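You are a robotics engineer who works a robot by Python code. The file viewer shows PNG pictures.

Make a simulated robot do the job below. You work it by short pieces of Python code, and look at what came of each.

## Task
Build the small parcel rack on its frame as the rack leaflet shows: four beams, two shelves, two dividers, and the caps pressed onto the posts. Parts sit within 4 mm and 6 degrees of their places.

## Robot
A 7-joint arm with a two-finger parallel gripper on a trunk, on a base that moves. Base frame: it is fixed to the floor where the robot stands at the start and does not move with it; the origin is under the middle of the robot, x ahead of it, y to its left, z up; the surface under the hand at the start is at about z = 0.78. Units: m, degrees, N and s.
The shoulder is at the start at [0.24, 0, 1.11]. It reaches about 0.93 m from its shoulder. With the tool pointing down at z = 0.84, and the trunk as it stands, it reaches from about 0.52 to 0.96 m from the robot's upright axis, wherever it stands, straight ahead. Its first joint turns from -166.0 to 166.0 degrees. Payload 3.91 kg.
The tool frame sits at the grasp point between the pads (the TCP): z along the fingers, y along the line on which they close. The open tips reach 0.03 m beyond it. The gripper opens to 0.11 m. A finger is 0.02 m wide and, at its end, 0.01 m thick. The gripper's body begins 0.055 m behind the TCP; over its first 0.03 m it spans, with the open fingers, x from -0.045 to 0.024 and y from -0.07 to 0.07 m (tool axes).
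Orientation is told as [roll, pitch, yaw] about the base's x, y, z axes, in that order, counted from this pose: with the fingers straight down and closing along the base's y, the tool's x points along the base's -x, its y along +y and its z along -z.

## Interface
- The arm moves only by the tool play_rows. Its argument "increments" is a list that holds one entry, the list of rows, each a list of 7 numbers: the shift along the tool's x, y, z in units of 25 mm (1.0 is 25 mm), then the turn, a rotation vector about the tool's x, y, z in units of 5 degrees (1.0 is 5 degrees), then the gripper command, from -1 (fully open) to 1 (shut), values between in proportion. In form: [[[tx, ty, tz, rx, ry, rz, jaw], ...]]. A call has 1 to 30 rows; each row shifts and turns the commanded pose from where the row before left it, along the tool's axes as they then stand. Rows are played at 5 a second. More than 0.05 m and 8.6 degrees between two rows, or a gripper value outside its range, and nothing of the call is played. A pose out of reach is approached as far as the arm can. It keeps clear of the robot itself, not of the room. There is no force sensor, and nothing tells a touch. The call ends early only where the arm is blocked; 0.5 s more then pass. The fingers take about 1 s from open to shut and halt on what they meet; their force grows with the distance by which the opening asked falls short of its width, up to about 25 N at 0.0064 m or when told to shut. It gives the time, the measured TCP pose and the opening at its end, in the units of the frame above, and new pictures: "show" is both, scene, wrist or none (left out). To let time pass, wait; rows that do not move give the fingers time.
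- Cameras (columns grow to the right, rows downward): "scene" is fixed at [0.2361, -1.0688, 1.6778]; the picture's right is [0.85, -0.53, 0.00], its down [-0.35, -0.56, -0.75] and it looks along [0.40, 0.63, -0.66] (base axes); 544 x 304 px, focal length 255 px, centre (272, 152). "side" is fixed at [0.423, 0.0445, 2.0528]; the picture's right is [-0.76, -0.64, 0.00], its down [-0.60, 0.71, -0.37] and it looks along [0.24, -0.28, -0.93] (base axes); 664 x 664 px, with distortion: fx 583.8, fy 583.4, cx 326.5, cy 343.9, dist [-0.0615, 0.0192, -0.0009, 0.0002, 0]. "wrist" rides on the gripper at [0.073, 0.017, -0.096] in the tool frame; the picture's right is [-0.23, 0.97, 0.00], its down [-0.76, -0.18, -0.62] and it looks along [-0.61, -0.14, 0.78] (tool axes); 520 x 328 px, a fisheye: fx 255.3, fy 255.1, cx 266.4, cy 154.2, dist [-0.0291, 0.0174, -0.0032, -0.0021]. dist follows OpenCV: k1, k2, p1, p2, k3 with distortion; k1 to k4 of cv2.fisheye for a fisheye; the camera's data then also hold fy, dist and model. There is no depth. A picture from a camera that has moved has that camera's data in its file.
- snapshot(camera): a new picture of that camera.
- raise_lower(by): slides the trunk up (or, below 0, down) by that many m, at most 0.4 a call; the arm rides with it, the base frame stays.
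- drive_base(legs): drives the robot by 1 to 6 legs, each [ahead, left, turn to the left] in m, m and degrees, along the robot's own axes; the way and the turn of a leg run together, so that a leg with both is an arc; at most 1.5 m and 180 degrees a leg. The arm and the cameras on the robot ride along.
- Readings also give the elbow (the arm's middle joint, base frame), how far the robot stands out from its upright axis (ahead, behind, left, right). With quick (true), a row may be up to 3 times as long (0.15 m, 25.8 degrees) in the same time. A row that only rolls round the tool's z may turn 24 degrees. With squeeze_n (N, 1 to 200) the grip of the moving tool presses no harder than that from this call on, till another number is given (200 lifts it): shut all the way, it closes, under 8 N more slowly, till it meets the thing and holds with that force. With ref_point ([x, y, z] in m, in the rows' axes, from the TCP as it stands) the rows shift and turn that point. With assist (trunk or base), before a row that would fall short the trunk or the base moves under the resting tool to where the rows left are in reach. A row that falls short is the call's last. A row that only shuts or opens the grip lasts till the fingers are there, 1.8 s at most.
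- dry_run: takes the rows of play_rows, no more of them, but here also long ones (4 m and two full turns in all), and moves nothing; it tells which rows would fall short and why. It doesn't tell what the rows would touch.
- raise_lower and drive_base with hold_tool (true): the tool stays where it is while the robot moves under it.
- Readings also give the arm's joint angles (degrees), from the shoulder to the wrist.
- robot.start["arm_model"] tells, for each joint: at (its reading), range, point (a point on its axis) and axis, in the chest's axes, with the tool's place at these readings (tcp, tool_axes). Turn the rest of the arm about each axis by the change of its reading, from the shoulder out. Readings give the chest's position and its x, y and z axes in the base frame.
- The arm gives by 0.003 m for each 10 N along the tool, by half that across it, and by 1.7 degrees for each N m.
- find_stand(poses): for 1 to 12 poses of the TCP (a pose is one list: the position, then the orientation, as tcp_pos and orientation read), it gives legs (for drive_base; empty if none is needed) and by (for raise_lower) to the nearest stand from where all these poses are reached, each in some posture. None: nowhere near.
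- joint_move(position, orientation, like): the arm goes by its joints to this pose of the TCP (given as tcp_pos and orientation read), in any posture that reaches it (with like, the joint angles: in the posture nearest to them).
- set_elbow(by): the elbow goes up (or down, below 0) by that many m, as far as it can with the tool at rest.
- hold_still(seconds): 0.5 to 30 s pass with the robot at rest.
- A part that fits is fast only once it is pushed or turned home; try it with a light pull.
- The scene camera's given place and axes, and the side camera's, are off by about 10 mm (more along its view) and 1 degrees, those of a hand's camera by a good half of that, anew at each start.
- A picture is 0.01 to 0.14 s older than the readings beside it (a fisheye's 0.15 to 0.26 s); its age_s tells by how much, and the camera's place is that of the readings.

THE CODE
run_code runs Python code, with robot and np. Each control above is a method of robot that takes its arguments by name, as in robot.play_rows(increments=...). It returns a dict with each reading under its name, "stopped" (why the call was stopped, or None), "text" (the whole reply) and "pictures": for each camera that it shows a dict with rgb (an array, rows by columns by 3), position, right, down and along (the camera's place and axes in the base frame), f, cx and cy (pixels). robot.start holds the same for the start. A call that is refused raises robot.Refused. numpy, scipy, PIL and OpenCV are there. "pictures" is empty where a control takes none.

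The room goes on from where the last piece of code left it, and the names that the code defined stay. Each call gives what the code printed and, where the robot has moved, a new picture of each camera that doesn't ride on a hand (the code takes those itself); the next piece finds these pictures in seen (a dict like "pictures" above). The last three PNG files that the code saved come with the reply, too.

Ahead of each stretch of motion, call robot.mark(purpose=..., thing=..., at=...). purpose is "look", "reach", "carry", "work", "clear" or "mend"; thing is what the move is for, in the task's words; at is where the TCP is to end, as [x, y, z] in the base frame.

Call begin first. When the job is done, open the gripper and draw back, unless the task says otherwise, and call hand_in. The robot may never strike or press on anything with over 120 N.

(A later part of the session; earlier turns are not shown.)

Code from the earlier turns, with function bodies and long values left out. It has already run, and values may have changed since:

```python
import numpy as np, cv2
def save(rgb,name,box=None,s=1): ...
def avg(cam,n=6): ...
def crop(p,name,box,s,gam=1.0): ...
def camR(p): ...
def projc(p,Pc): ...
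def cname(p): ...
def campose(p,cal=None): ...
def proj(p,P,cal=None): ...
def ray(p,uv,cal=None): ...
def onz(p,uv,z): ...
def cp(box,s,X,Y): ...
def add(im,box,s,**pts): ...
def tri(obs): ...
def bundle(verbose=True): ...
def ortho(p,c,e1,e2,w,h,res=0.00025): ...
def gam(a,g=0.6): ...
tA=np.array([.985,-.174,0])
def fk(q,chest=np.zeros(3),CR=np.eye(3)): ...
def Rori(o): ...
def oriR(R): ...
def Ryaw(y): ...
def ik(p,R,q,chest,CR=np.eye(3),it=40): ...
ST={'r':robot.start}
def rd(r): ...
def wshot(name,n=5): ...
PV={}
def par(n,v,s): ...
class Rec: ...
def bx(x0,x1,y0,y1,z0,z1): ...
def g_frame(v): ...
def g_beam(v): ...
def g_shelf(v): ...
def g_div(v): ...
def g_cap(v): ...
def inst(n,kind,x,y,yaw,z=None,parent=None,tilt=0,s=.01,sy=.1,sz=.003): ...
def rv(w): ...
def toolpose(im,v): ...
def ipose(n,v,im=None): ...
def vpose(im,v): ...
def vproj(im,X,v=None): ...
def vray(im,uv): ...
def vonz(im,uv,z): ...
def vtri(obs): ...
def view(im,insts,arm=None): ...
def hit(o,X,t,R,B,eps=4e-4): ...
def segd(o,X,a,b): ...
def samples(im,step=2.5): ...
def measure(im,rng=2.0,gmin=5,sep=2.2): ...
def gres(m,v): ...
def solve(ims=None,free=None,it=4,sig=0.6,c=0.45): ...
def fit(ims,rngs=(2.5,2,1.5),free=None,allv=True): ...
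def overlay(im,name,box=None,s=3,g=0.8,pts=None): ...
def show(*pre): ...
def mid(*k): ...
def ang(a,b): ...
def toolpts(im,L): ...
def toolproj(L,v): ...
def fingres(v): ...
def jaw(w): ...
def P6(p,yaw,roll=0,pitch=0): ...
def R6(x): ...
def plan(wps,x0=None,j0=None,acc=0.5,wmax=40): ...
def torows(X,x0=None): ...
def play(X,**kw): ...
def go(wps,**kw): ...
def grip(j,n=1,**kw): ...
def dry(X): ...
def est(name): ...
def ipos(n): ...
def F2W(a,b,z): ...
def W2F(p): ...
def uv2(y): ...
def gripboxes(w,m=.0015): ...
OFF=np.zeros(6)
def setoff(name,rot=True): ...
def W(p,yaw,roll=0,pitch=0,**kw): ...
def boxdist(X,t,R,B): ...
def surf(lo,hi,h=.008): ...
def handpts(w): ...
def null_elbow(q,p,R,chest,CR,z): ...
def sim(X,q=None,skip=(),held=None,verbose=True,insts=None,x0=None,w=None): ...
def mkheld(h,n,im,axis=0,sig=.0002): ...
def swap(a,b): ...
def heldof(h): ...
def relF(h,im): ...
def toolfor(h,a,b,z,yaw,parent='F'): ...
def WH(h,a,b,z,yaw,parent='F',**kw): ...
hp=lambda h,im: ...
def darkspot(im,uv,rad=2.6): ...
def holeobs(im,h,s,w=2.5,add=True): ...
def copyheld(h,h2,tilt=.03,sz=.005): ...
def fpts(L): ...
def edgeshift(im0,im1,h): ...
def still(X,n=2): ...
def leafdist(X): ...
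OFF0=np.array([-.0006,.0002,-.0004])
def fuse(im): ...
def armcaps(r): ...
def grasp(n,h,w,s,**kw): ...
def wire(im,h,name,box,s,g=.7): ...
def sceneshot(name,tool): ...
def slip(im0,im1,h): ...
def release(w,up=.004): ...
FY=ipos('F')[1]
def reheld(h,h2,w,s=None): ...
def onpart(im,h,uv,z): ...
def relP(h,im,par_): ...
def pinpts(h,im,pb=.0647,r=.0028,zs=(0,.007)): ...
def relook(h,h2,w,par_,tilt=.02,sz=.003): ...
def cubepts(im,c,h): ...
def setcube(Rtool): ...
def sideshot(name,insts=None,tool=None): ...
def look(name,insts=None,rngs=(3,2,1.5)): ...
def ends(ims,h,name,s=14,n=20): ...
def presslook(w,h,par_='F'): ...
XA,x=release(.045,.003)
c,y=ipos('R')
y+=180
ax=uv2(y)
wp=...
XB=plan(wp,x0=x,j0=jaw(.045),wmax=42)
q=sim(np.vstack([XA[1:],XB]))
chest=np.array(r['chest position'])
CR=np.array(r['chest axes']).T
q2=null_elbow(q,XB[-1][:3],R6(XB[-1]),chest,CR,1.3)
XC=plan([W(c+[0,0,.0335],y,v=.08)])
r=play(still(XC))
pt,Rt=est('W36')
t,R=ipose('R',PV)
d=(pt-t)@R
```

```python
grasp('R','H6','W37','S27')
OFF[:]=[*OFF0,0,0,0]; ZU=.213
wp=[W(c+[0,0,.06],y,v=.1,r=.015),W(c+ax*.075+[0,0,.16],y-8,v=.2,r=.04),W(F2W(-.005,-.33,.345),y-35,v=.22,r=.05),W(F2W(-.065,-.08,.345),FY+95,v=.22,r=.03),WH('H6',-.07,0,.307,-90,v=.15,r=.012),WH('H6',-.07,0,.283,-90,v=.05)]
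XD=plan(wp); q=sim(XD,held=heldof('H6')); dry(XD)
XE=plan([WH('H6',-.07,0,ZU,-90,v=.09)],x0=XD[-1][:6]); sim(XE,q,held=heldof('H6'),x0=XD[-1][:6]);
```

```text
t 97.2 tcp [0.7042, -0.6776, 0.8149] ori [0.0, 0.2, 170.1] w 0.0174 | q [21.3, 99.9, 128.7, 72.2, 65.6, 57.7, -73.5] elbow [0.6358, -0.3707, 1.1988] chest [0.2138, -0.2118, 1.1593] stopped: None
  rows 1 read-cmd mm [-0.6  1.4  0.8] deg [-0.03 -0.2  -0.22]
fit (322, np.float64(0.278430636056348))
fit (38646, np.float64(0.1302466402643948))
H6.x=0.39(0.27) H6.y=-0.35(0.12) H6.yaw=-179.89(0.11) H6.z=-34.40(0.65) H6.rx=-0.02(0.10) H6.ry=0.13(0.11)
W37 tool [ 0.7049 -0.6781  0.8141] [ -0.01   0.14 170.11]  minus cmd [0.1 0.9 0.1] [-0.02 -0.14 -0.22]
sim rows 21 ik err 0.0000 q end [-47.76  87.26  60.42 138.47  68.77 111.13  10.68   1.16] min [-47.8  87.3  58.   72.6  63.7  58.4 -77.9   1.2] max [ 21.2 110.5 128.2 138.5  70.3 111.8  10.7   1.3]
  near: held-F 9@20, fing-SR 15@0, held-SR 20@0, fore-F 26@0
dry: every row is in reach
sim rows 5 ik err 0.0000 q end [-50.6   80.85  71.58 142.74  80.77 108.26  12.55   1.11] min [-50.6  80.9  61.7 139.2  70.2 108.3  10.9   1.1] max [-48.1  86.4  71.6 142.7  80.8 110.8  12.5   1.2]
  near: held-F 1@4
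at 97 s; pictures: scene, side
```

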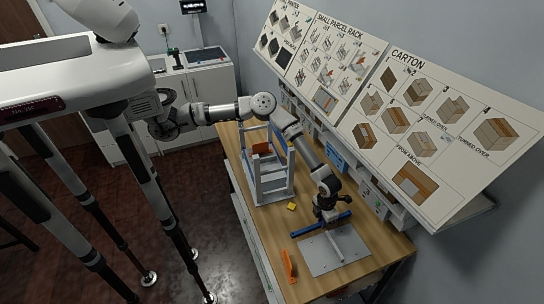

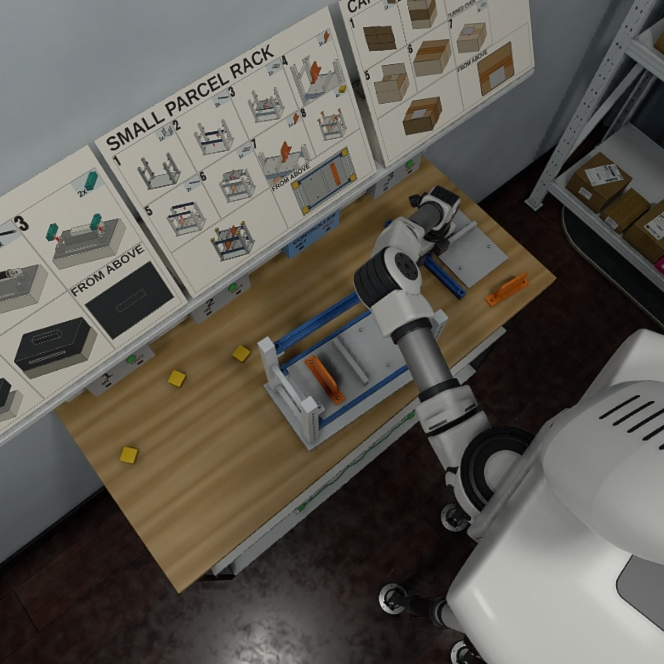

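```python
robot.mark(purpose='carry',thing='upper front beam',at=[float(u) for u in toolfor('H6',-.07,0,ZU,-90)[:3]])
r=play(still(XD)); look('W38'); sideshot('S28',tool='W38'); est('W38'); relF('H6','W38')
fit(['W38','S28'],(2,1.5)); est('W38'); relF('H6','W38'); show('H6','UB','LB','LF','LS','LD')
sceneshot('C4','W38'); ends(['S28','C4'],'H6','b.png',18); overlay('W38','a.png');
```

```text
t 101.9 tcp [0.5907, -0.3006, 1.0956] ori [-0.2, -0.1, 74.9] w 0.0174 | q [-55.0, 100.8, 66.4, 138.6, 65.3, 96.9, 17.3] elbow [0.545, 0.0548, 1.2447] chest [0.2126, -0.2139, 1.1613] stopped: None
  rows 23 read-cmd mm [ 2.3  0.7 -1.8] deg [ 0.18 -0.23 -0.01]
fit (745, np.float64(0.18647819728287487))
W38 tool [ 0.589  -0.2999  1.0971] [-0.11 -0.09 74.97]  minus cmd [ 0.7  1.3 -0.2] [ 0.2  -0.14  0.06]
H6 in frame: centre [-69.01   1.57 283.19] yaw,pitch,roll [-89.94   0.23   0.08]
fit (39930, np.float64(0.1304201362231783))
W38 tool [ 0.5891 -0.2999  1.0967] [-0.12 -0.1  74.95]  minus cmd [ 0.7  1.4 -0.6] [ 0.2  -0.16  0.04]
H6 in frame: centre [-69.13   1.72 282.61] yaw,pitch,roll [-89.92   0.23   0.12]
H6.x=0.42(0.27) H6.y=-0.22(0.11) H6.yaw=-179.86(0.08) H6.z=-34.56(0.64) H6.rx=-0.00(0.10) H6.ry=0.13(0.11)
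UB.x=71.24(0.22) UB.y=0.77(0.33) UB.yaw=90.07(0.10) UB.z=212.57(0.39) UB.rx=-0.16(0.16) UB.ry=-0.05(0.12)
LB.x=71.12(0.08) LB.y=0.48(0.10) LB.yaw=89.96(0.04) LB.z=67.56(0.11) LB.rx=-0.27(0.13) LB.ry=0.05(0.05)
LF.x=-69.54(0.08) LF.y=0.39(0.19) LF.yaw=-90.11(0.03) LF.z=68.18(0.16) LF.rx=-0.18(0.16) LF.ry=0.19(0.08)
LS.x=-0.43(0.06) LS.y=-0.10(0.05) LS.yaw=-0.12(0.03) LS.z=83.98(0.11) LS.rx=0.06(0.03) LS.ry=-0.04(0.06)
LD.x=0.25(0.12) LD.y=65.95(0.10) LD.yaw=-0.46(0.12) LD.z=5.07(0.26) LD.rx=0.13(0.12) LD.ry=-0.03(0.16)
at 102 s; pictures: scene, side, b.png, a.png
```

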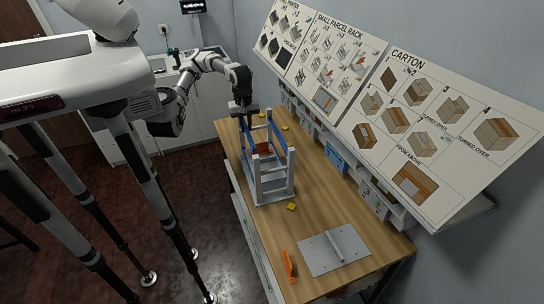

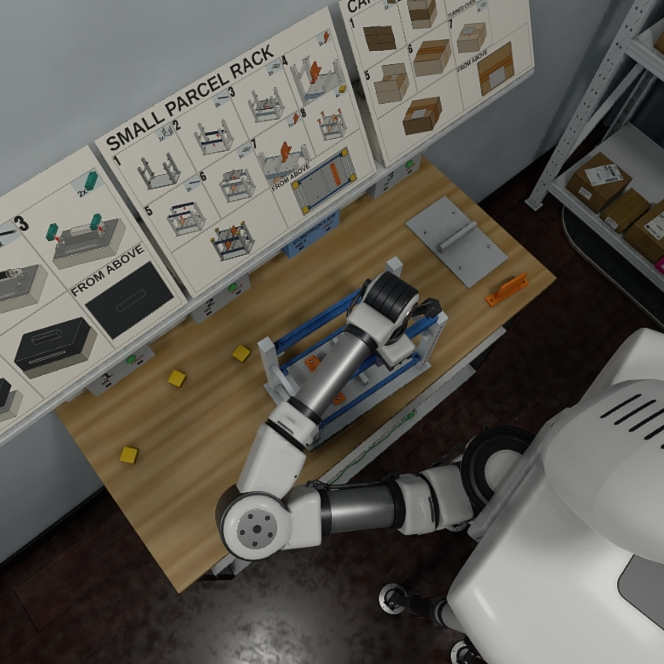

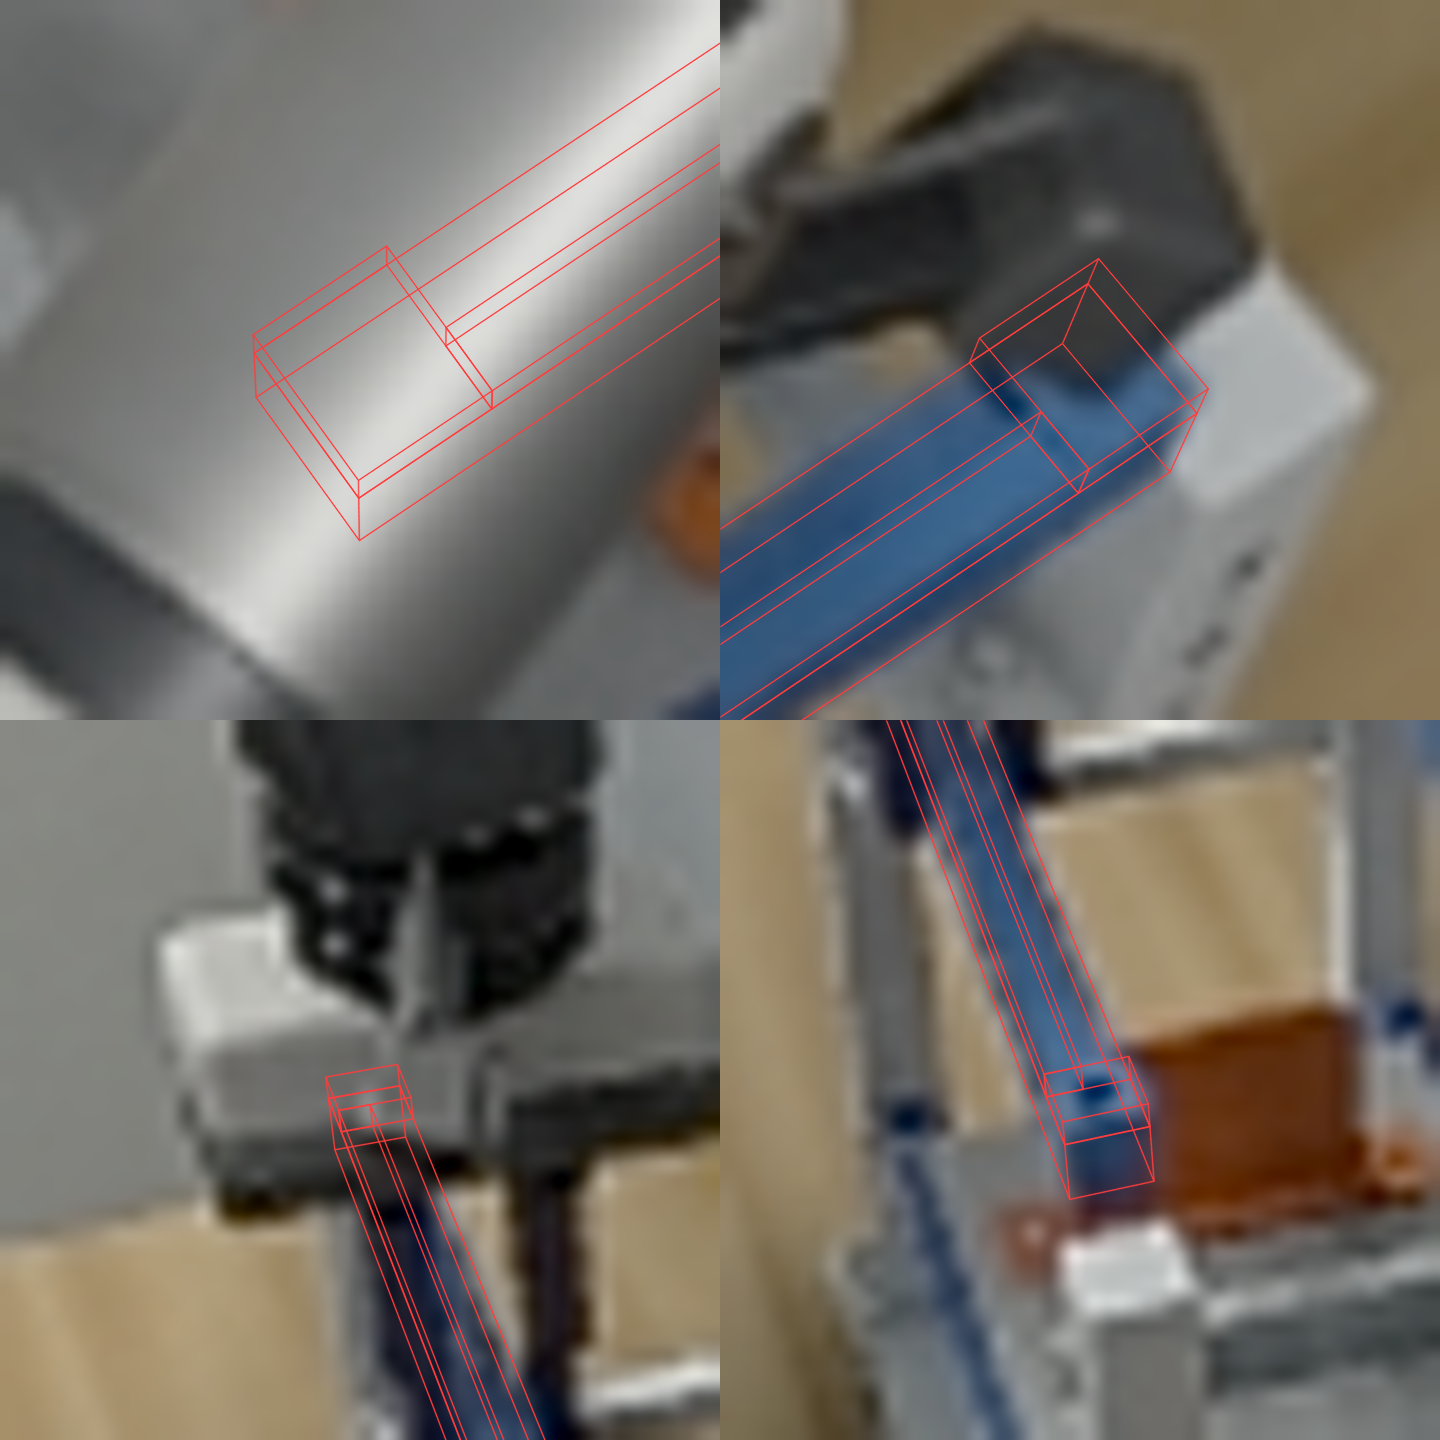

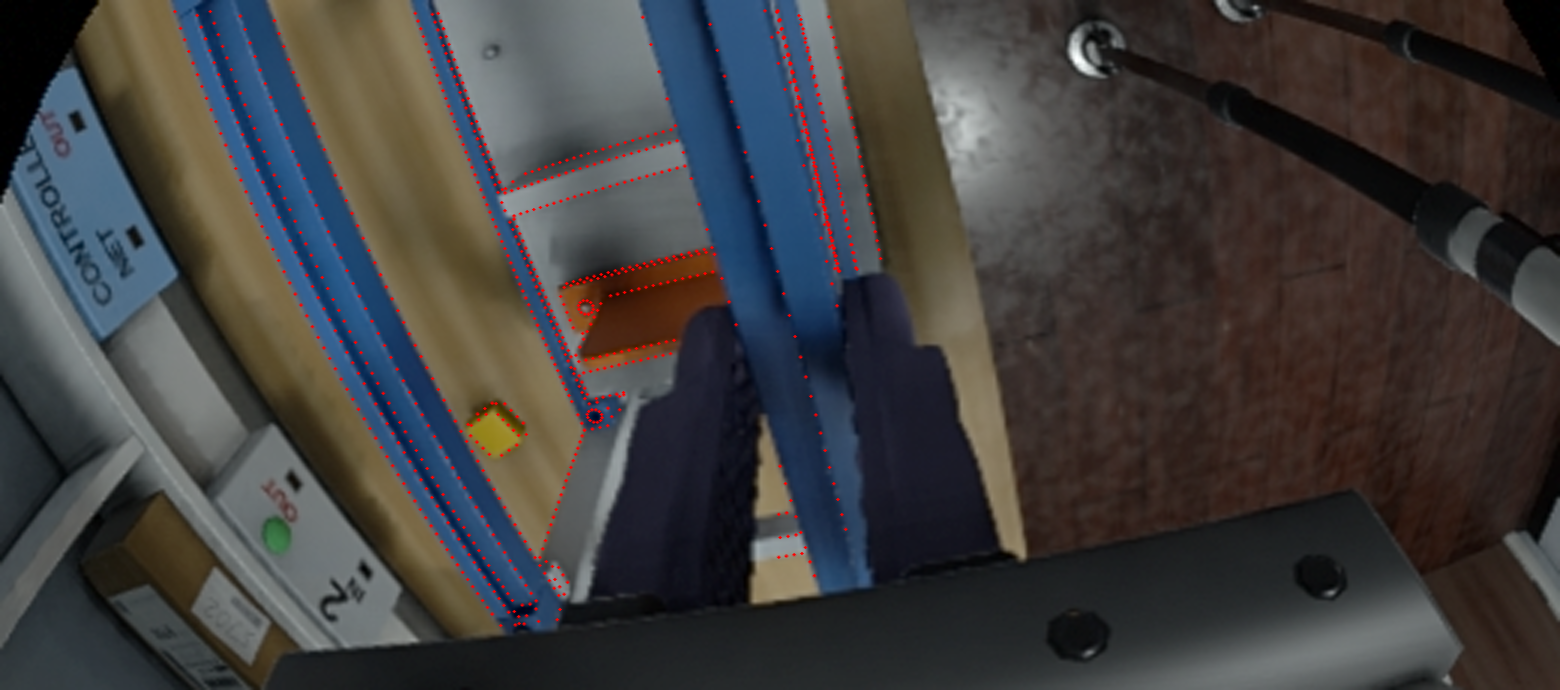

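```python
OFF[:]=[.0005,.0007,-.0005,-.05,-.1,0]
X=plan([WH('H6',-.0698,0,.278,-90,v=.02,r=.002),WH('H6',-.0698,0,.262,-90,v=.04,r=.004),WH('H6',-.0698,0,.2315,-90,v=.05)])
r=play(still(X)); look('W39'); sideshot('S29',tool='W39'); fit(['W39','S29'],(1.5,)); est('W39'); relF('H6','W39'); slip('W38','W39','H6')
overlay('W39','a.png');
```

```text
t 103.8 tcp [0.5898, -0.3026, 1.0442] ori [0.1, 0.3, 74.9] w 0.0174 | q [-55.0, 97.5, 74.8, 141.7, 73.4, 92.9, 16.4] elbow [0.5475, 0.0596, 1.2157] chest [0.2126, -0.2138, 1.1613] stopped: None
  rows 9 read-cmd mm [ 2.2 -0.7 -1.9] deg [-0.06  0.07  0.02]
fit (610, np.float64(0.18639600597931943))
fit (41135, np.float64(0.13058151156335707))
W39 tool [ 0.589  -0.3025  1.0448] [ 0.06  0.39 74.98]  minus cmd [ 1.4 -0.6 -1.3] [-0.15  0.05  0.1 ]
H6 in frame: centre [-68.62  -1.17 230.63] yaw,pitch,roll [-89.9   -0.26  -0.06]
edge shift px, far to near [ 0.  -0.1 -0.1 -0.1  0.7  0.6 -2.3]
edge shift px, far to near [ 0.   0.  -0.1  0.6  0.   0.   0. ]
at 104 s; pictures: scene, side, a.png
```

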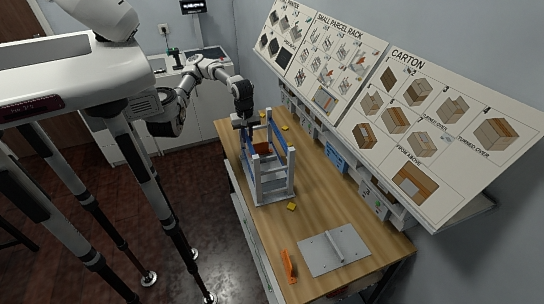

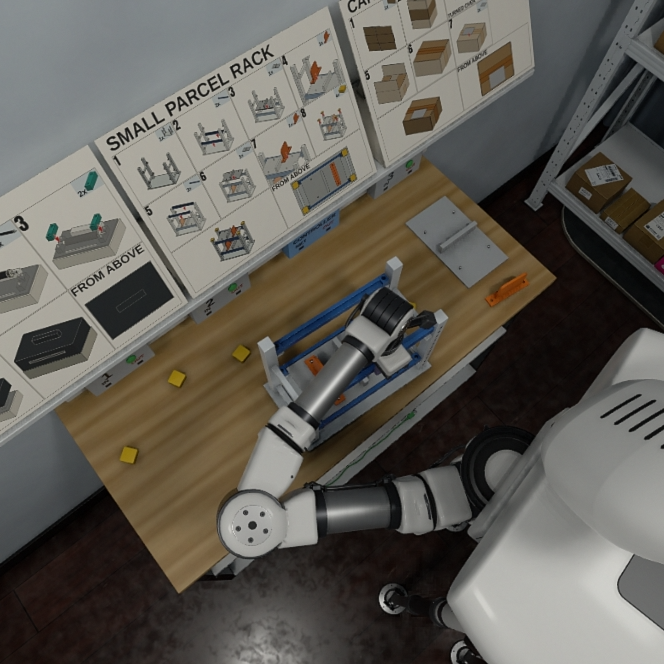

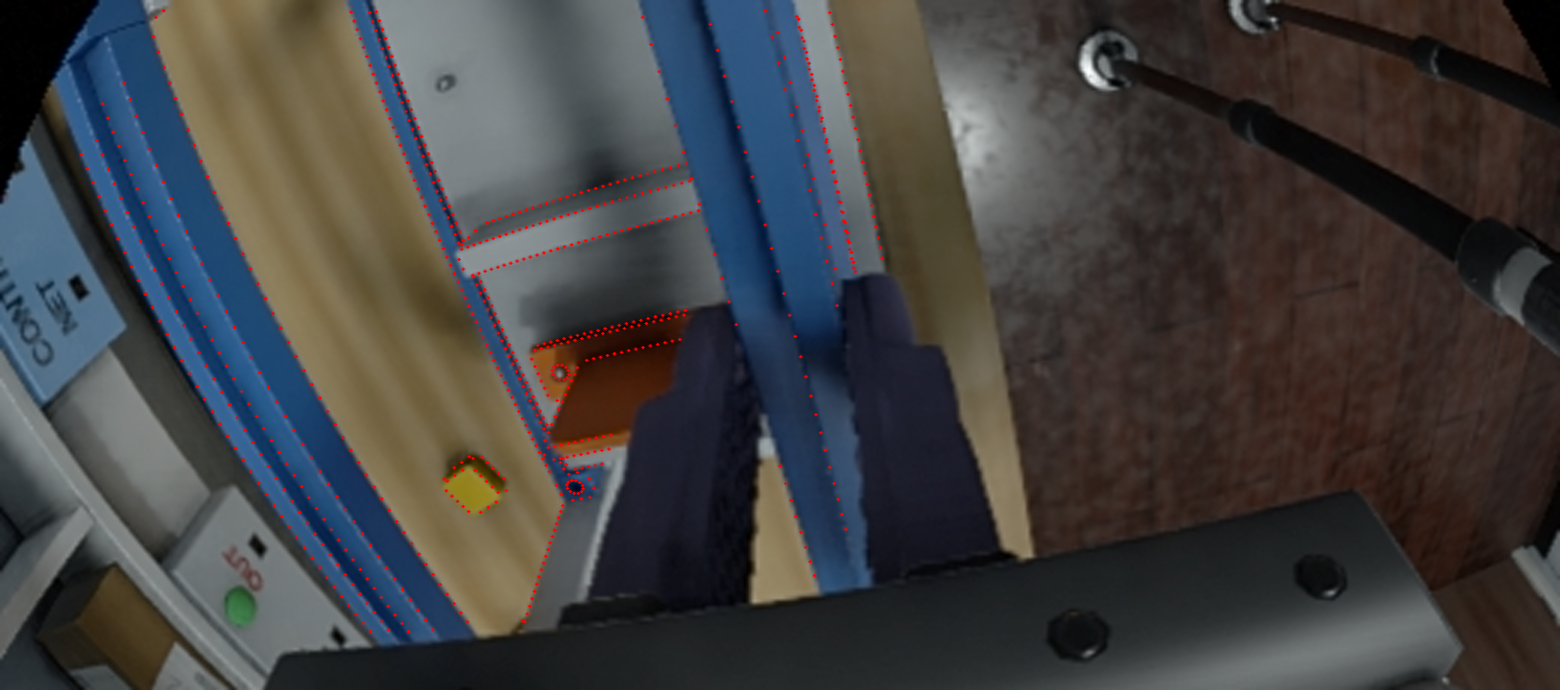

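```python
OFF[:]=[.0011,-.0006,-.0012,0,.1,0.05]
X=plan([WH('H6',-.0697,0.0001,.228,-90,v=.012,r=.001),WH('H6',-.0697,0.0001,ZU-.0025,-90,v=.02)])
r=play(still(X)); presslook('W40','H6'); slip('W39','W40','H6'); sideshot('S30',tool='W40'); ends(['S30'],'H6','b.png',18); overlay('W40','a.png');
```

```text
t 105.5 tcp [0.5872, -0.3003, 1.0282] ori [-0.3, 0.1, 75.0] w 0.0174 | q [-55.4, 96.7, 77.7, 143.0, 76.4, 91.8, 16.0] elbow [0.549, 0.0599, 1.2103] chest [0.2123, -0.2137, 1.1614] stopped: None
  rows 8 read-cmd mm [0.1 0.2 2.3] deg [-0.15 -0.27  0.18]
fit (507, np.float64(0.15306975523499403))
W40 tool [ 0.5876 -0.3006  1.0276] [-0.27  0.12 75.05]  minus cmd [ 0.5 -0.   1.7] [-0.16 -0.23  0.23]
H6 in F : centre [-70.27   0.5  213.41] yaw,pitch,roll [-89.82   0.01   0.27]
edge shift px, far to near [0.  0.  0.2 0.1 0.  0.  0. ]
edge shift px, far to near [-0.1  0.   0.   0.  -0.1 -0.1 -0.1]
at 106 s; pictures: scene, side, b.png, a.png
```

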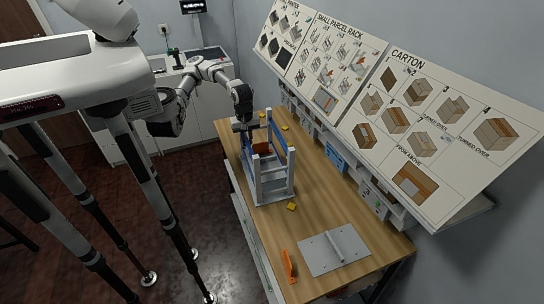

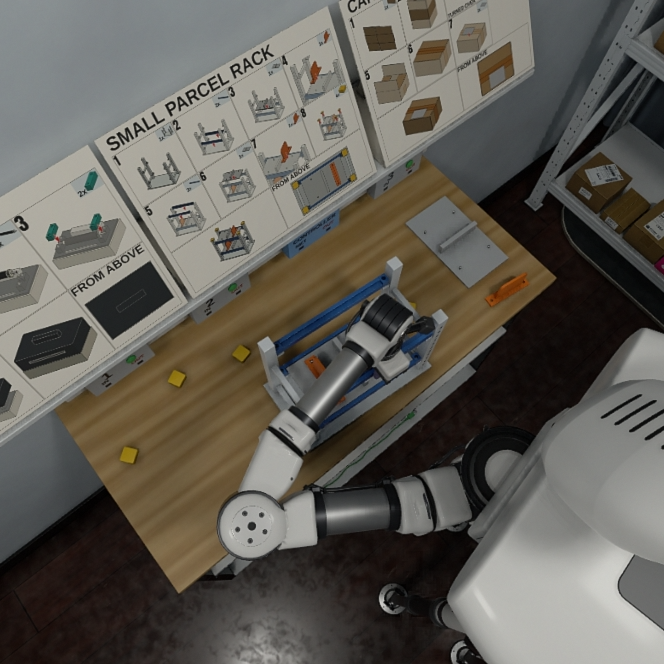

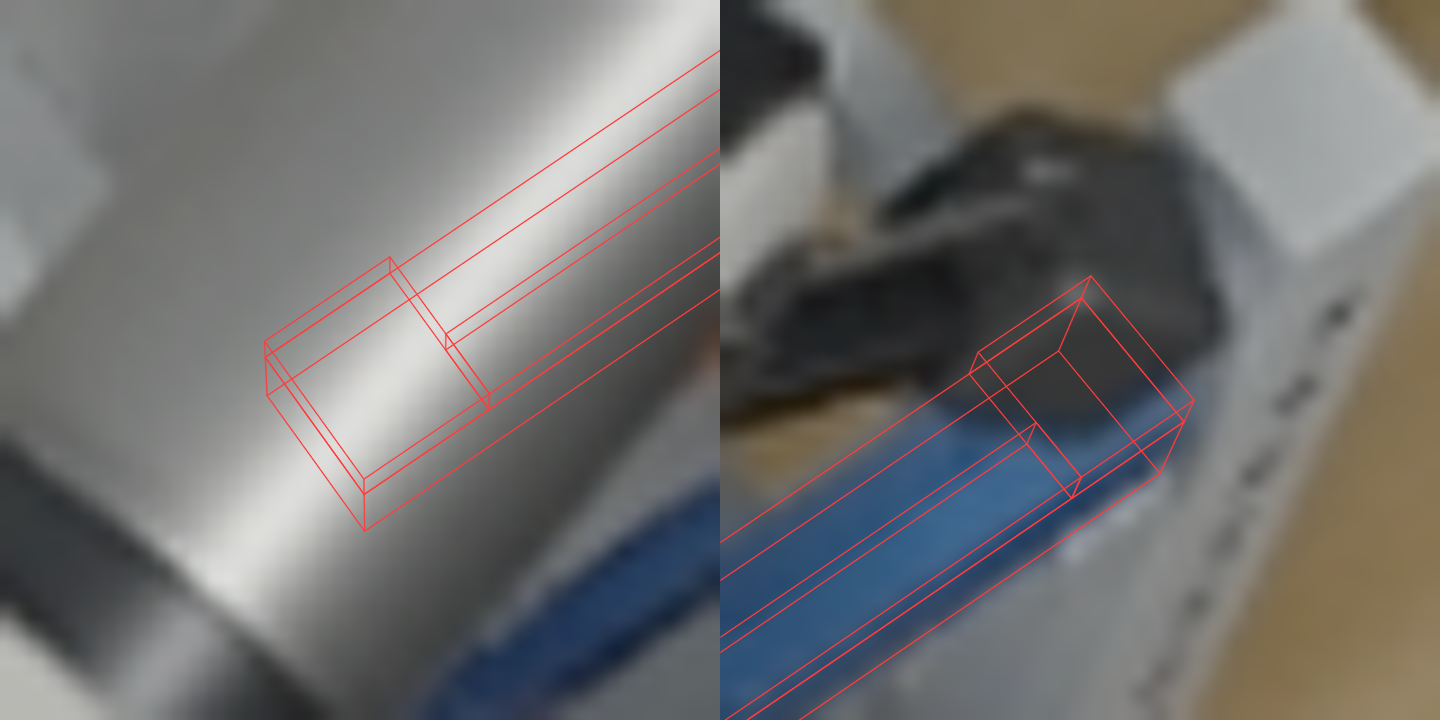

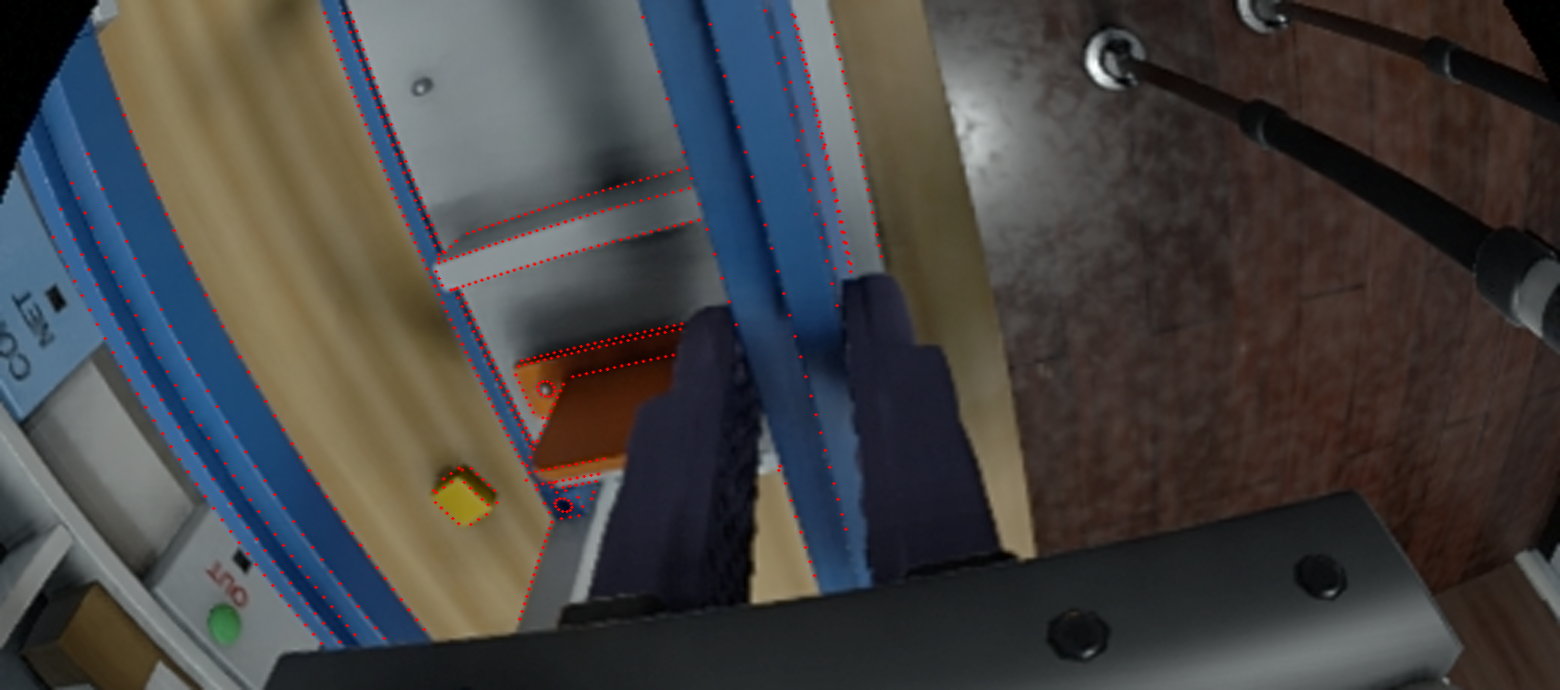

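```python
import inspect
print(ST['r']['joint_angles'] if 'joint_angles' in ST['r'] else ST['r'].keys())
print({k:v for k,v in ST['r'].items() if k not in('pictures','text')})
for n in ['SR','D2','c1','c2','c3','c4','LS','UB','LD']: print(n,ipos(n))
show('SR.','D2.','UB.','LS.','H6.')
p=avg('side',3)
from PIL import Image
Image.fromarray(np.clip(p['rgb'],0,255).astype(np.uint8)).resize((1328,1328),Image.LANCZOS).save('a.png')
```

```text
dict_keys(['stopped', 'text', 't', 'tcp_pos', 'orientation', 'grip_width', 'joint angles', 'elbow', "joints allow a turn about the tool's z of", 'trunk travel left (down, up)', 'robot x, y, heading', 'stands out', 'chest position', 'chest axes', 'pictures'])
{'stopped': None, 't': 105.5, 'tcp_pos': [0.5872, -0.3003, 1.0282], 'orientation': [-0.3, 0.1, 75.0], 'grip_width': 0.0174, 'joint angles': [-55.4, 96.7, 77.7, 143.0, 76.4, 91.8, 16.0], 'elbow': [0.549, 0.0599, 1.2103], "joints allow a turn about the tool's z of": [160.0, -190.0], 'trunk travel left (down, up)': [-0.675, 0.007], 'robot x, y, heading': [0.072, -0.2134, -0.5], 'stands out': [0.575, 0.34, 0.34, 0.34], 'chest position': [0.2123, -0.2137, 1.1614], 'chest axes': [[1.0, -0.0067, 0.0003], [0.0067, 1.0, -0.0001], [-0.0003, 0.0001, 1.0]]}
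SR (array([ 0.6746, -0.7782,  0.7796]), np.float64(78.2285842069697))
D2 (array([ 0.4949, -0.742 ,  0.7796]), np.float64(71.06397375339773))
c1 (array([0.9047, 0.1319, 0.7796]), np.float64(-151.8430985849775))
c2 (array([ 0.9497, -0.0606,  0.7796]), np.float64(-163.88843422087487))
c3 (array([ 0.8785, -0.2007,  0.7796]), np.float64(-174.97657139399487))
c4 (array([ 0.6518, -0.543 ,  0.7796]), np.float64(28.750305093129285))
LS (array([ 0.6554, -0.319 ,  0.8636]), np.float64(-15.095621368486693))
UB (array([ 0.7246, -0.3367,  0.9925]), np.float64(75.05092440021146))
LD (array([ 0.6728, -0.2554,  0.8687]), np.float64(-15.587175019313829))
SR.x=674.62(0.25) SR.y=-778.16(0.25) SR.yaw=78.23(0.04)
D2.x=494.92(0.26) D2.y=-741.98(0.29) D2.yaw=71.06(0.10)
UB.x=71.09(0.16) UB.y=0.67(0.28) UB.yaw=90.03(0.09) UB.z=212.94(0.27) UB.rx=-0.29(0.15) UB.ry=-0.02(0.10)
LS.x=-0.42(0.06) LS.y=-0.10(0.05) LS.yaw=-0.12(0.03) LS.z=83.99(0.11) LS.rx=0.05(0.03) LS.ry=-0.04(0.06)
H6.x=0.40(0.26) H6.y=-0.20(0.10) H6.yaw=-179.85(0.06) H6.z=-34.57(0.64) H6.rx=-0.00(0.10) H6.ry=0.13(0.11)
at 106 s; pictures: a.png
```

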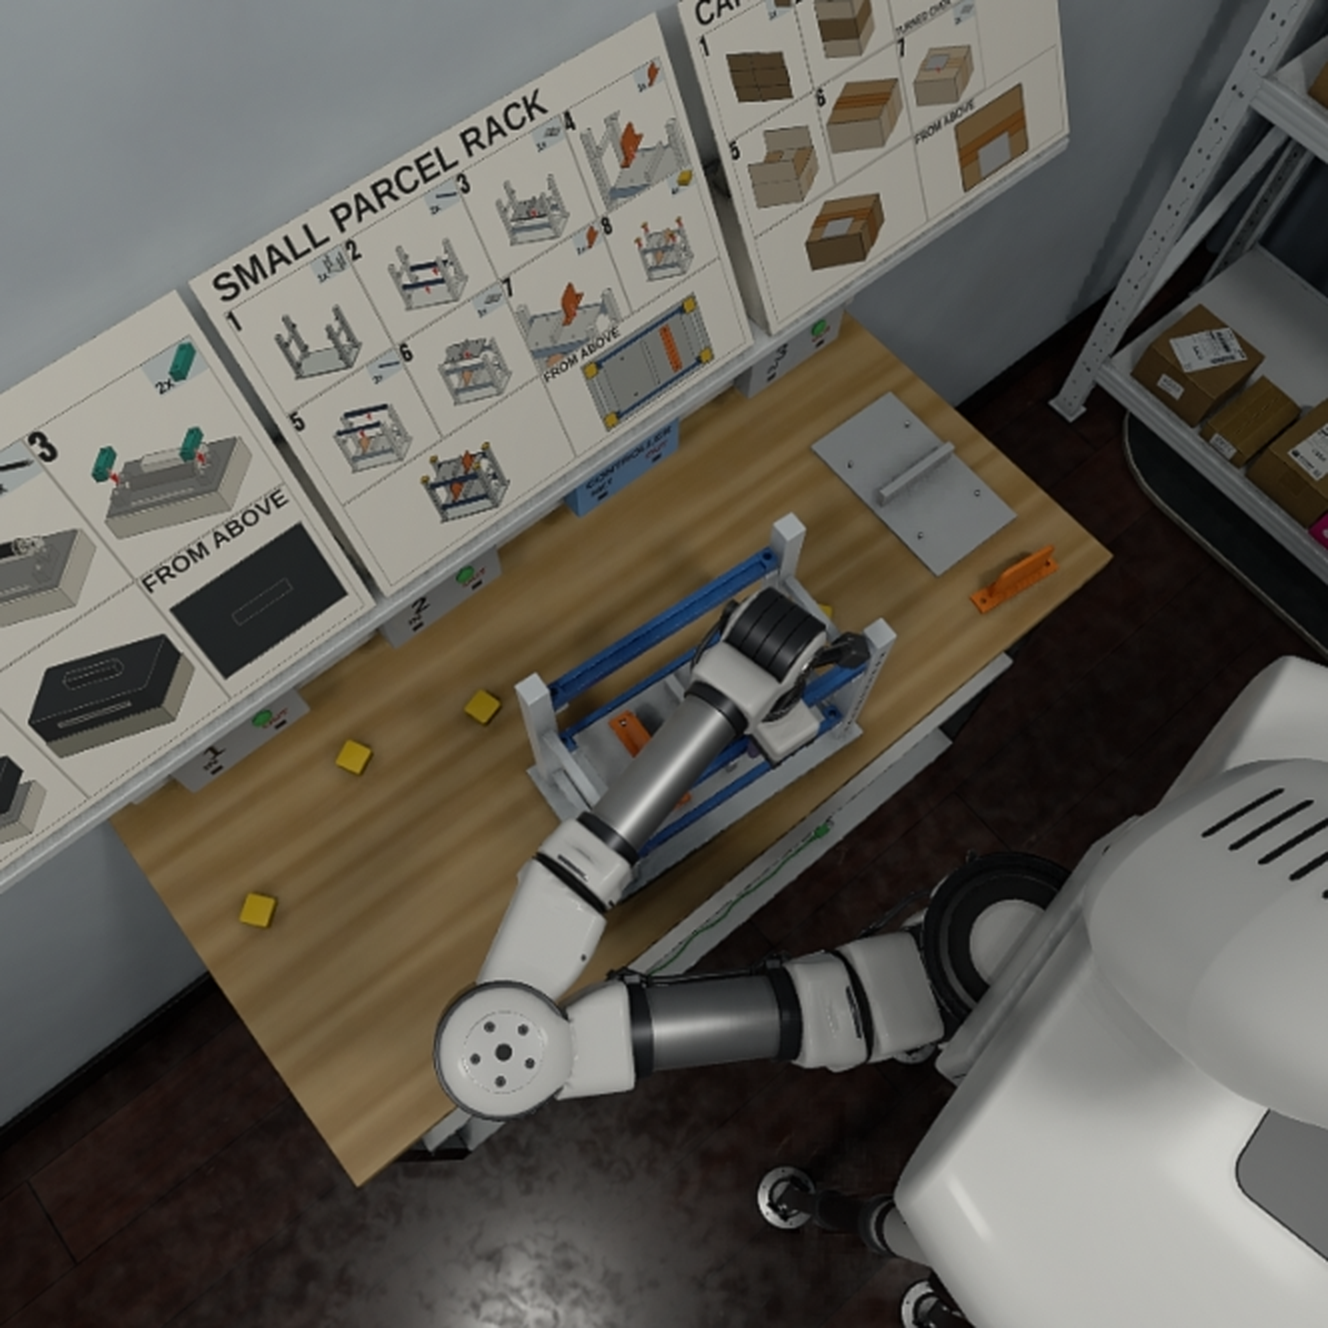

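```python
ZT=ipos('SR')[0][2]
XA,x=release(.045,.003)
pS,yS=ipos('SR'); yS=float(yS)
up=np.r_[x[:2],ZT+.335]
hov=np.r_[pS[:2],ZT+.115]-OFF0
mid=np.r_[.665,-.66,ZT+.335]
XB=plan([W(up,x[5],v=.2,r=.03),W(mid,yS,v=.35,r=.08),W(np.r_[hov[:2],ZT+.20],yS,v=.3,r=.05),W(hov,yS,v=.2)],x0=x,j0=jaw(.045))
X=still(np.vstack([XA,XB])); print(len(X)); print(X.round(3))
dry(X)
sim(X,skip=('H6',))
```

```text
19
[[ 0.587 -0.301  1.029 -0.003  0.029 74.822  1.   ]
 [ 0.587 -0.301  1.029 -0.003  0.029 74.822  0.182]
 [ 0.587 -0.3    1.038 -0.002  0.016 74.816  0.182]
 [ 0.587 -0.3    1.065 -0.002 -0.024 74.801  0.182]
 [ 0.587 -0.304  1.103 -0.    -0.081 74.814  0.182]
 [ 0.597 -0.353  1.116  0.    -0.1   75.271  0.182]
 [ 0.611 -0.417  1.116  0.    -0.1   75.881  0.182]
 [ 0.625 -0.482  1.116  0.    -0.1   76.493  0.182]
 [ 0.639 -0.546  1.116  0.    -0.1   77.106  0.182]
 [ 0.653 -0.61   1.114  0.    -0.1   77.693  0.182]
 [ 0.663 -0.667  1.093  0.    -0.1   78.066  0.182]
 [ 0.668 -0.711  1.056  0.    -0.1   78.178  0.182]
 [ 0.672 -0.749  1.014  0.    -0.1   78.179  0.182]
 [ 0.674 -0.773  0.971  0.    -0.1   78.179  0.182]
 [ 0.674 -0.778  0.932  0.    -0.1   78.179  0.182]
 [ 0.674 -0.778  0.905  0.    -0.1   78.179  0.182]
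 [ 0.674 -0.778  0.896  0.    -0.1   78.179  0.182]
 [ 0.674 -0.778  0.896  0.    -0.1   78.179  0.182]
 [ 0.674 -0.778  0.896  0.    -0.1   78.179  0.182]]
dry: every row is in reach
sim rows 19 ik err 0.0000 q end [ 30.34  90.23 102.08  54.06  82.64  80.4   17.63   1.16] min [-55.4  90.2  65.7  54.1  63.4  80.4   6.4   1.2] max [ 30.3 110.4 102.1 142.6  82.6  97.   17.6   1.3]
  near: body-leaf 24@12, wrist-leaf 25@14, fore-leaf 31@14, fing-F 33@7
at 106 s; pictures: scene, side
```

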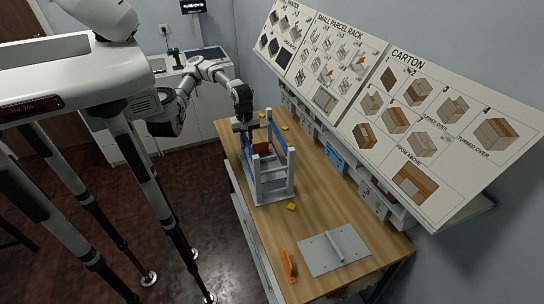

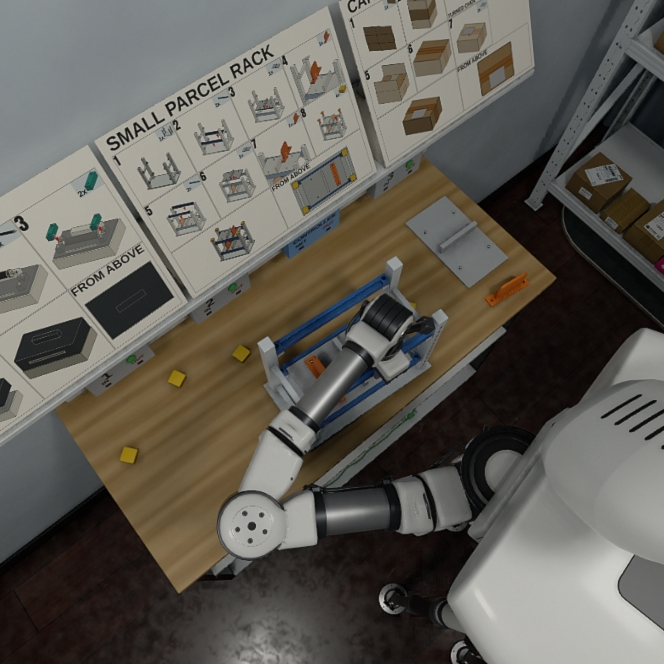

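```python
print(tA, pS[:2]@tA[:2])
mid=np.r_[.615,-.62,ZT+.335]
XB=plan([W(up,x[5],v=.2,r=.03),W(mid,yS,v=.35,r=.08),W(np.r_[hov[0]-.02,hov[1],ZT+.19],yS,v=.3,r=.05),W(hov,yS,v=.2)],x0=x,j0=jaw(.045))
X=still(np.vstack([XA,XB])); print(len(X))
o=sim(X,skip=('H6',))
print(type(o))
```

```text
[ 0.985 -0.174  0.   ] 0.7999002351219029
18
sim rows 18 ik err 0.0000 q end [ 30.32  90.18 101.96  54.06  82.76  80.46  17.63   1.16] min [-55.4  90.2  65.   54.1  63.1  80.5   1.1   1.2] max [ 30.3 110.5 102.  142.6  82.8  97.2  17.6   1.3]
  near: fing-F 31@6, wrist-leaf 32@14, fore-leaf 38@14
<class 'numpy.ndarray'>
at 106 s; pictures: none, as the robot has not moved
```

```python
inst('UF','beam',-.0698,0,-90,z=.213,parent='F',tilt=.003,s=.001,sy=.004,sz=.0015); swap('H6','UF')
robot.mark(purpose='clear',thing='upper front beam',at=[float(v) for v in up])
r=play(X[:2])
robot.mark(purpose='reach',thing='upper shelf',at=[float(v) for v in np.r_[pS[:2],ZT+.0385]])
r=play(X[2:])
look('W41'); sideshot('S31',tool='W41'); fit(['W41','S31'],(2.5,2,1.5)); est('W41'); show('UF.','UB.','SR.','F.')
overlay('W41','a.png')
q=np.array(ST['r']['joint angles']); print(q, ST['r']['elbow'])
```

```text
t 106.6 tcp [0.5873, -0.3005, 1.0282] ori [0.2, -0.1, 75.0] w 0.0455 | q [-55.1, 96.8, 77.8, 142.7, 76.0, 92.0, 16.1] elbow [0.5482, 0.0574, 1.2098] chest [0.2125, -0.2138, 1.1613] stopped: None
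  rows 2 read-cmd mm [ 0.2  0.  -0.7] deg [0.18 0.16 0.18]
Traceback (most recent call last):
  File "code78", line 5, in <module>
    r=play(X[2:])
Refused: row 4 steps farther than a row can; nothing moved
at 107 s; pictures: scene, side
```

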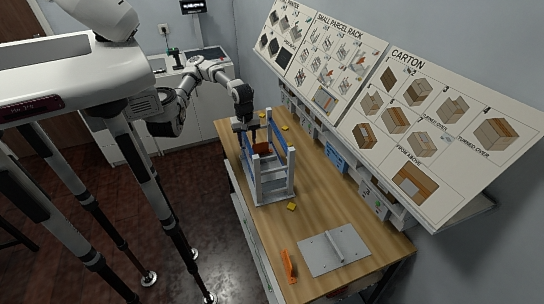

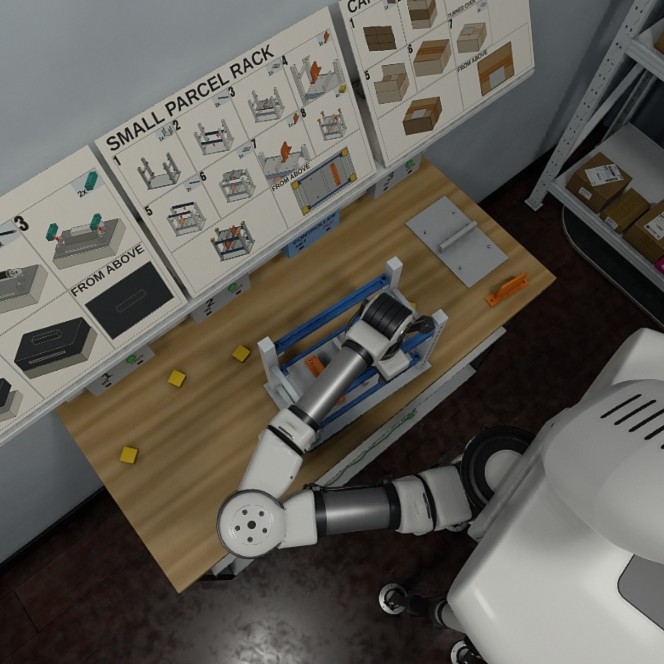

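```python
XB=still(plan([W(up,x[5],v=.2,r=.03),W(mid,yS,v=.24,r=.08),W(np.r_[hov[0]-.02,hov[1],ZT+.19],yS,v=.24,r=.05),W(hov,yS,v=.2)]))
print(len(XB),np.abs(np.linalg.norm(np.diff(XB[:,:3],axis=0),axis=1)).max())
sim(XB)
r=play(XB)
look('W41'); sideshot('S31',tool='W41'); fit(['W41','S31'],(2.5,2,1.5)); est('W41'); show('UF.','UB.','SR.','F.')
overlay('W41','a.png')
q=np.array(ST['r']['joint angles']); print(q, ST['r']['elbow'])
```

```text
19 0.04753216747657002
sim rows 19 ik err 0.0000 q end [ 30.27  90.16 101.87  54.15  82.85  80.51  17.56   1.16] min [-55.4  90.2  65.2  54.2  62.8  80.5   1.1   1.2] max [ 30.3 110.5 101.9 142.2  82.9  97.2  17.6   1.3]
  near: fing-UF 13@0, fing-F 31@5, wrist-leaf 32@15, fore-leaf 38@15
t 110.8 tcp [0.6742, -0.7781, 0.894] ori [0.0, 0.1, 77.8] w 0.0455 | q [30.1, 89.9, 101.0, 54.6, 83.7, 80.8, 17.5] elbow [0.6056, -0.4284, 1.1533] chest [0.2134, -0.2131, 1.1581] stopped: None
  rows 19 read-cmd mm [ 0.1 -0.3 -2.2] deg [-0.2   0.04 -0.38]
fit (412, np.float64(0.1338871510164939))
fit (42947, np.float64(0.13064324713704217))
W41 tool [ 0.6728 -0.7779  0.8939] [-0.06  0.15 77.8 ]  minus cmd [-1.3 -0.1 -2.2] [-0.25 -0.01 -0.38]
UF.x=-70.31(0.35) UF.y=-0.13(0.57) UF.yaw=-89.93(0.12) UF.z=212.76(1.39) UF.rx=0.07(0.17) UF.ry=-0.01(0.17)
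UB.x=71.09(0.14) UB.y=0.64(0.25) UB.yaw=90.03(0.07) UB.z=212.99(0.23) UB.rx=-0.35(0.15) UB.ry=-0.03(0.09)
SR.x=674.80(0.24) SR.y=-778.18(0.23) SR.yaw=78.25(0.04)
F.x=655.82(0.13) F.y=-319.00(0.13) F.yaw=-14.96(0.03)
[ 30.1  89.9 101.   54.6  83.7  80.8  17.5] [0.6056, -0.4284, 1.1533]
at 111 s; pictures: scene, side, a.png
```

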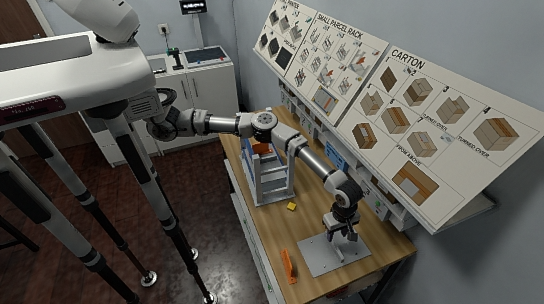

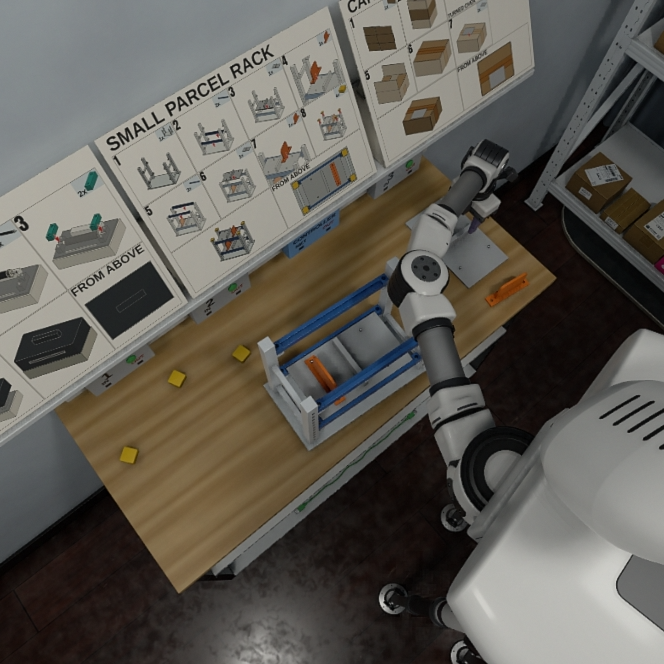

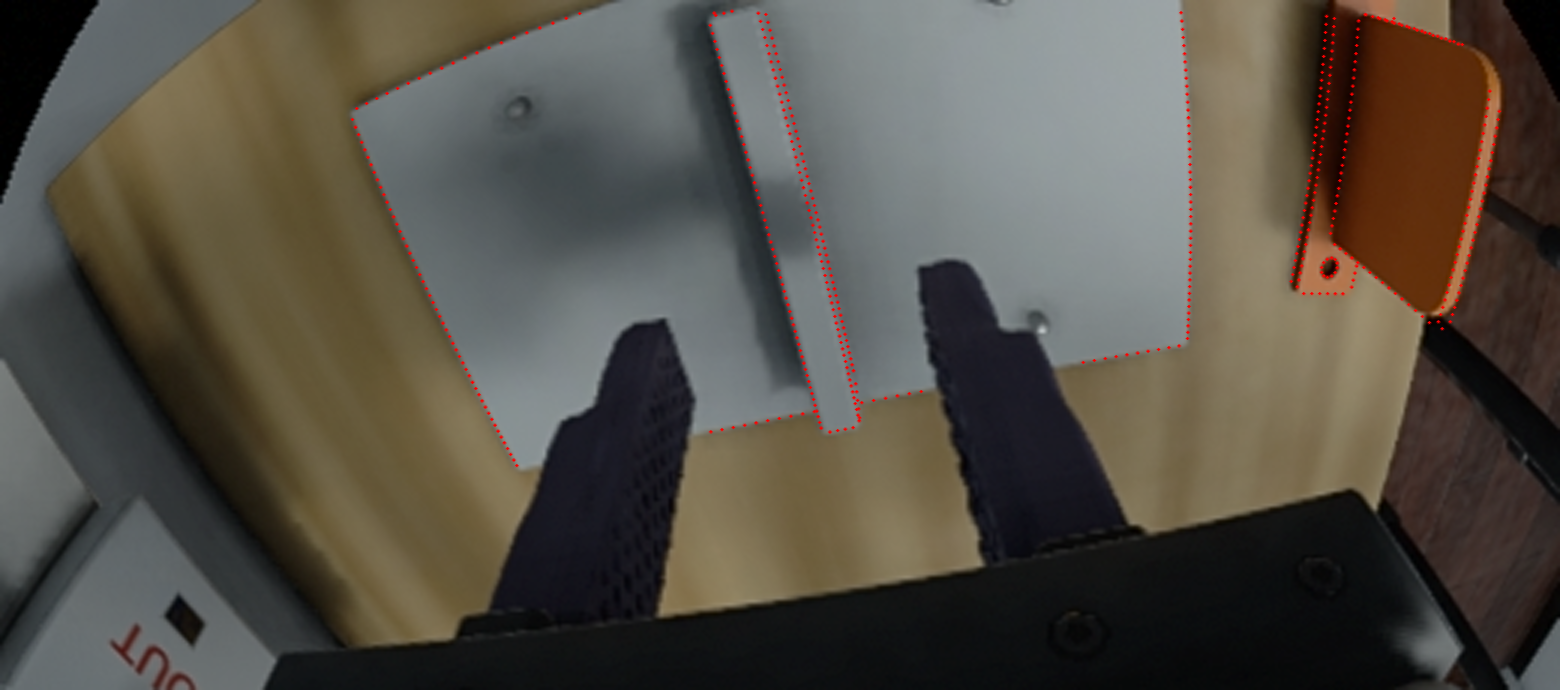

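```python
pS,yS=ipos('SR'); yS=float(yS)
OFF[:]=[-.0008,-.0002,-.0018,0,0,-.2]
gr=np.r_[pS[:2],ZT+.0385]-OFF[:3]
XD=still(plan([W(gr,yS+.2,v=.12)]))
o=sim(XD,skip=('SR',))
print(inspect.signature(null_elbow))
r=ST['r']
def elb(q):
    pass
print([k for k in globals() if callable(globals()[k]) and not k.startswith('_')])
```

```text
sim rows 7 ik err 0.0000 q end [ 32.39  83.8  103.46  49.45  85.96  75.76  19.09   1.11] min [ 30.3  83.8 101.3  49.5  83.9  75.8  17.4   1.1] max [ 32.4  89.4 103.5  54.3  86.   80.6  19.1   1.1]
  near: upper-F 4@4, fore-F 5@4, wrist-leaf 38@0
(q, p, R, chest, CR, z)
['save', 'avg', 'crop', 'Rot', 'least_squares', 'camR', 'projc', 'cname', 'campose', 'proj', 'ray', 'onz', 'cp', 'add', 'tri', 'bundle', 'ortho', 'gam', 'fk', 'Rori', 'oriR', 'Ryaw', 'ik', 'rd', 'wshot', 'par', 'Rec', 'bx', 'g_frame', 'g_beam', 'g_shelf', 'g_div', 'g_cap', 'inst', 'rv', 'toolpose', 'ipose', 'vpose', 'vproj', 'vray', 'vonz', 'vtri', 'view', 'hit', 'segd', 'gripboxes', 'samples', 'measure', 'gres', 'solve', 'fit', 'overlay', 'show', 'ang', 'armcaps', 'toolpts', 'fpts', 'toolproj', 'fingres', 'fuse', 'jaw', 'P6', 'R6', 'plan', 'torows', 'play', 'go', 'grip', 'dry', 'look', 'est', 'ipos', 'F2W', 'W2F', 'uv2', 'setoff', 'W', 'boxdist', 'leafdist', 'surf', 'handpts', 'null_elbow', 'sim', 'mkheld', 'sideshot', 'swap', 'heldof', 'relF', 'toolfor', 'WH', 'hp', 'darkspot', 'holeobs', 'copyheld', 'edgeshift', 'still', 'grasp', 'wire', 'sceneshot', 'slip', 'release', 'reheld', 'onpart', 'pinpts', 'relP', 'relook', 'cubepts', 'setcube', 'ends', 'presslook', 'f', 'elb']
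at 111 s; pictures: none, as the robot has not moved
```

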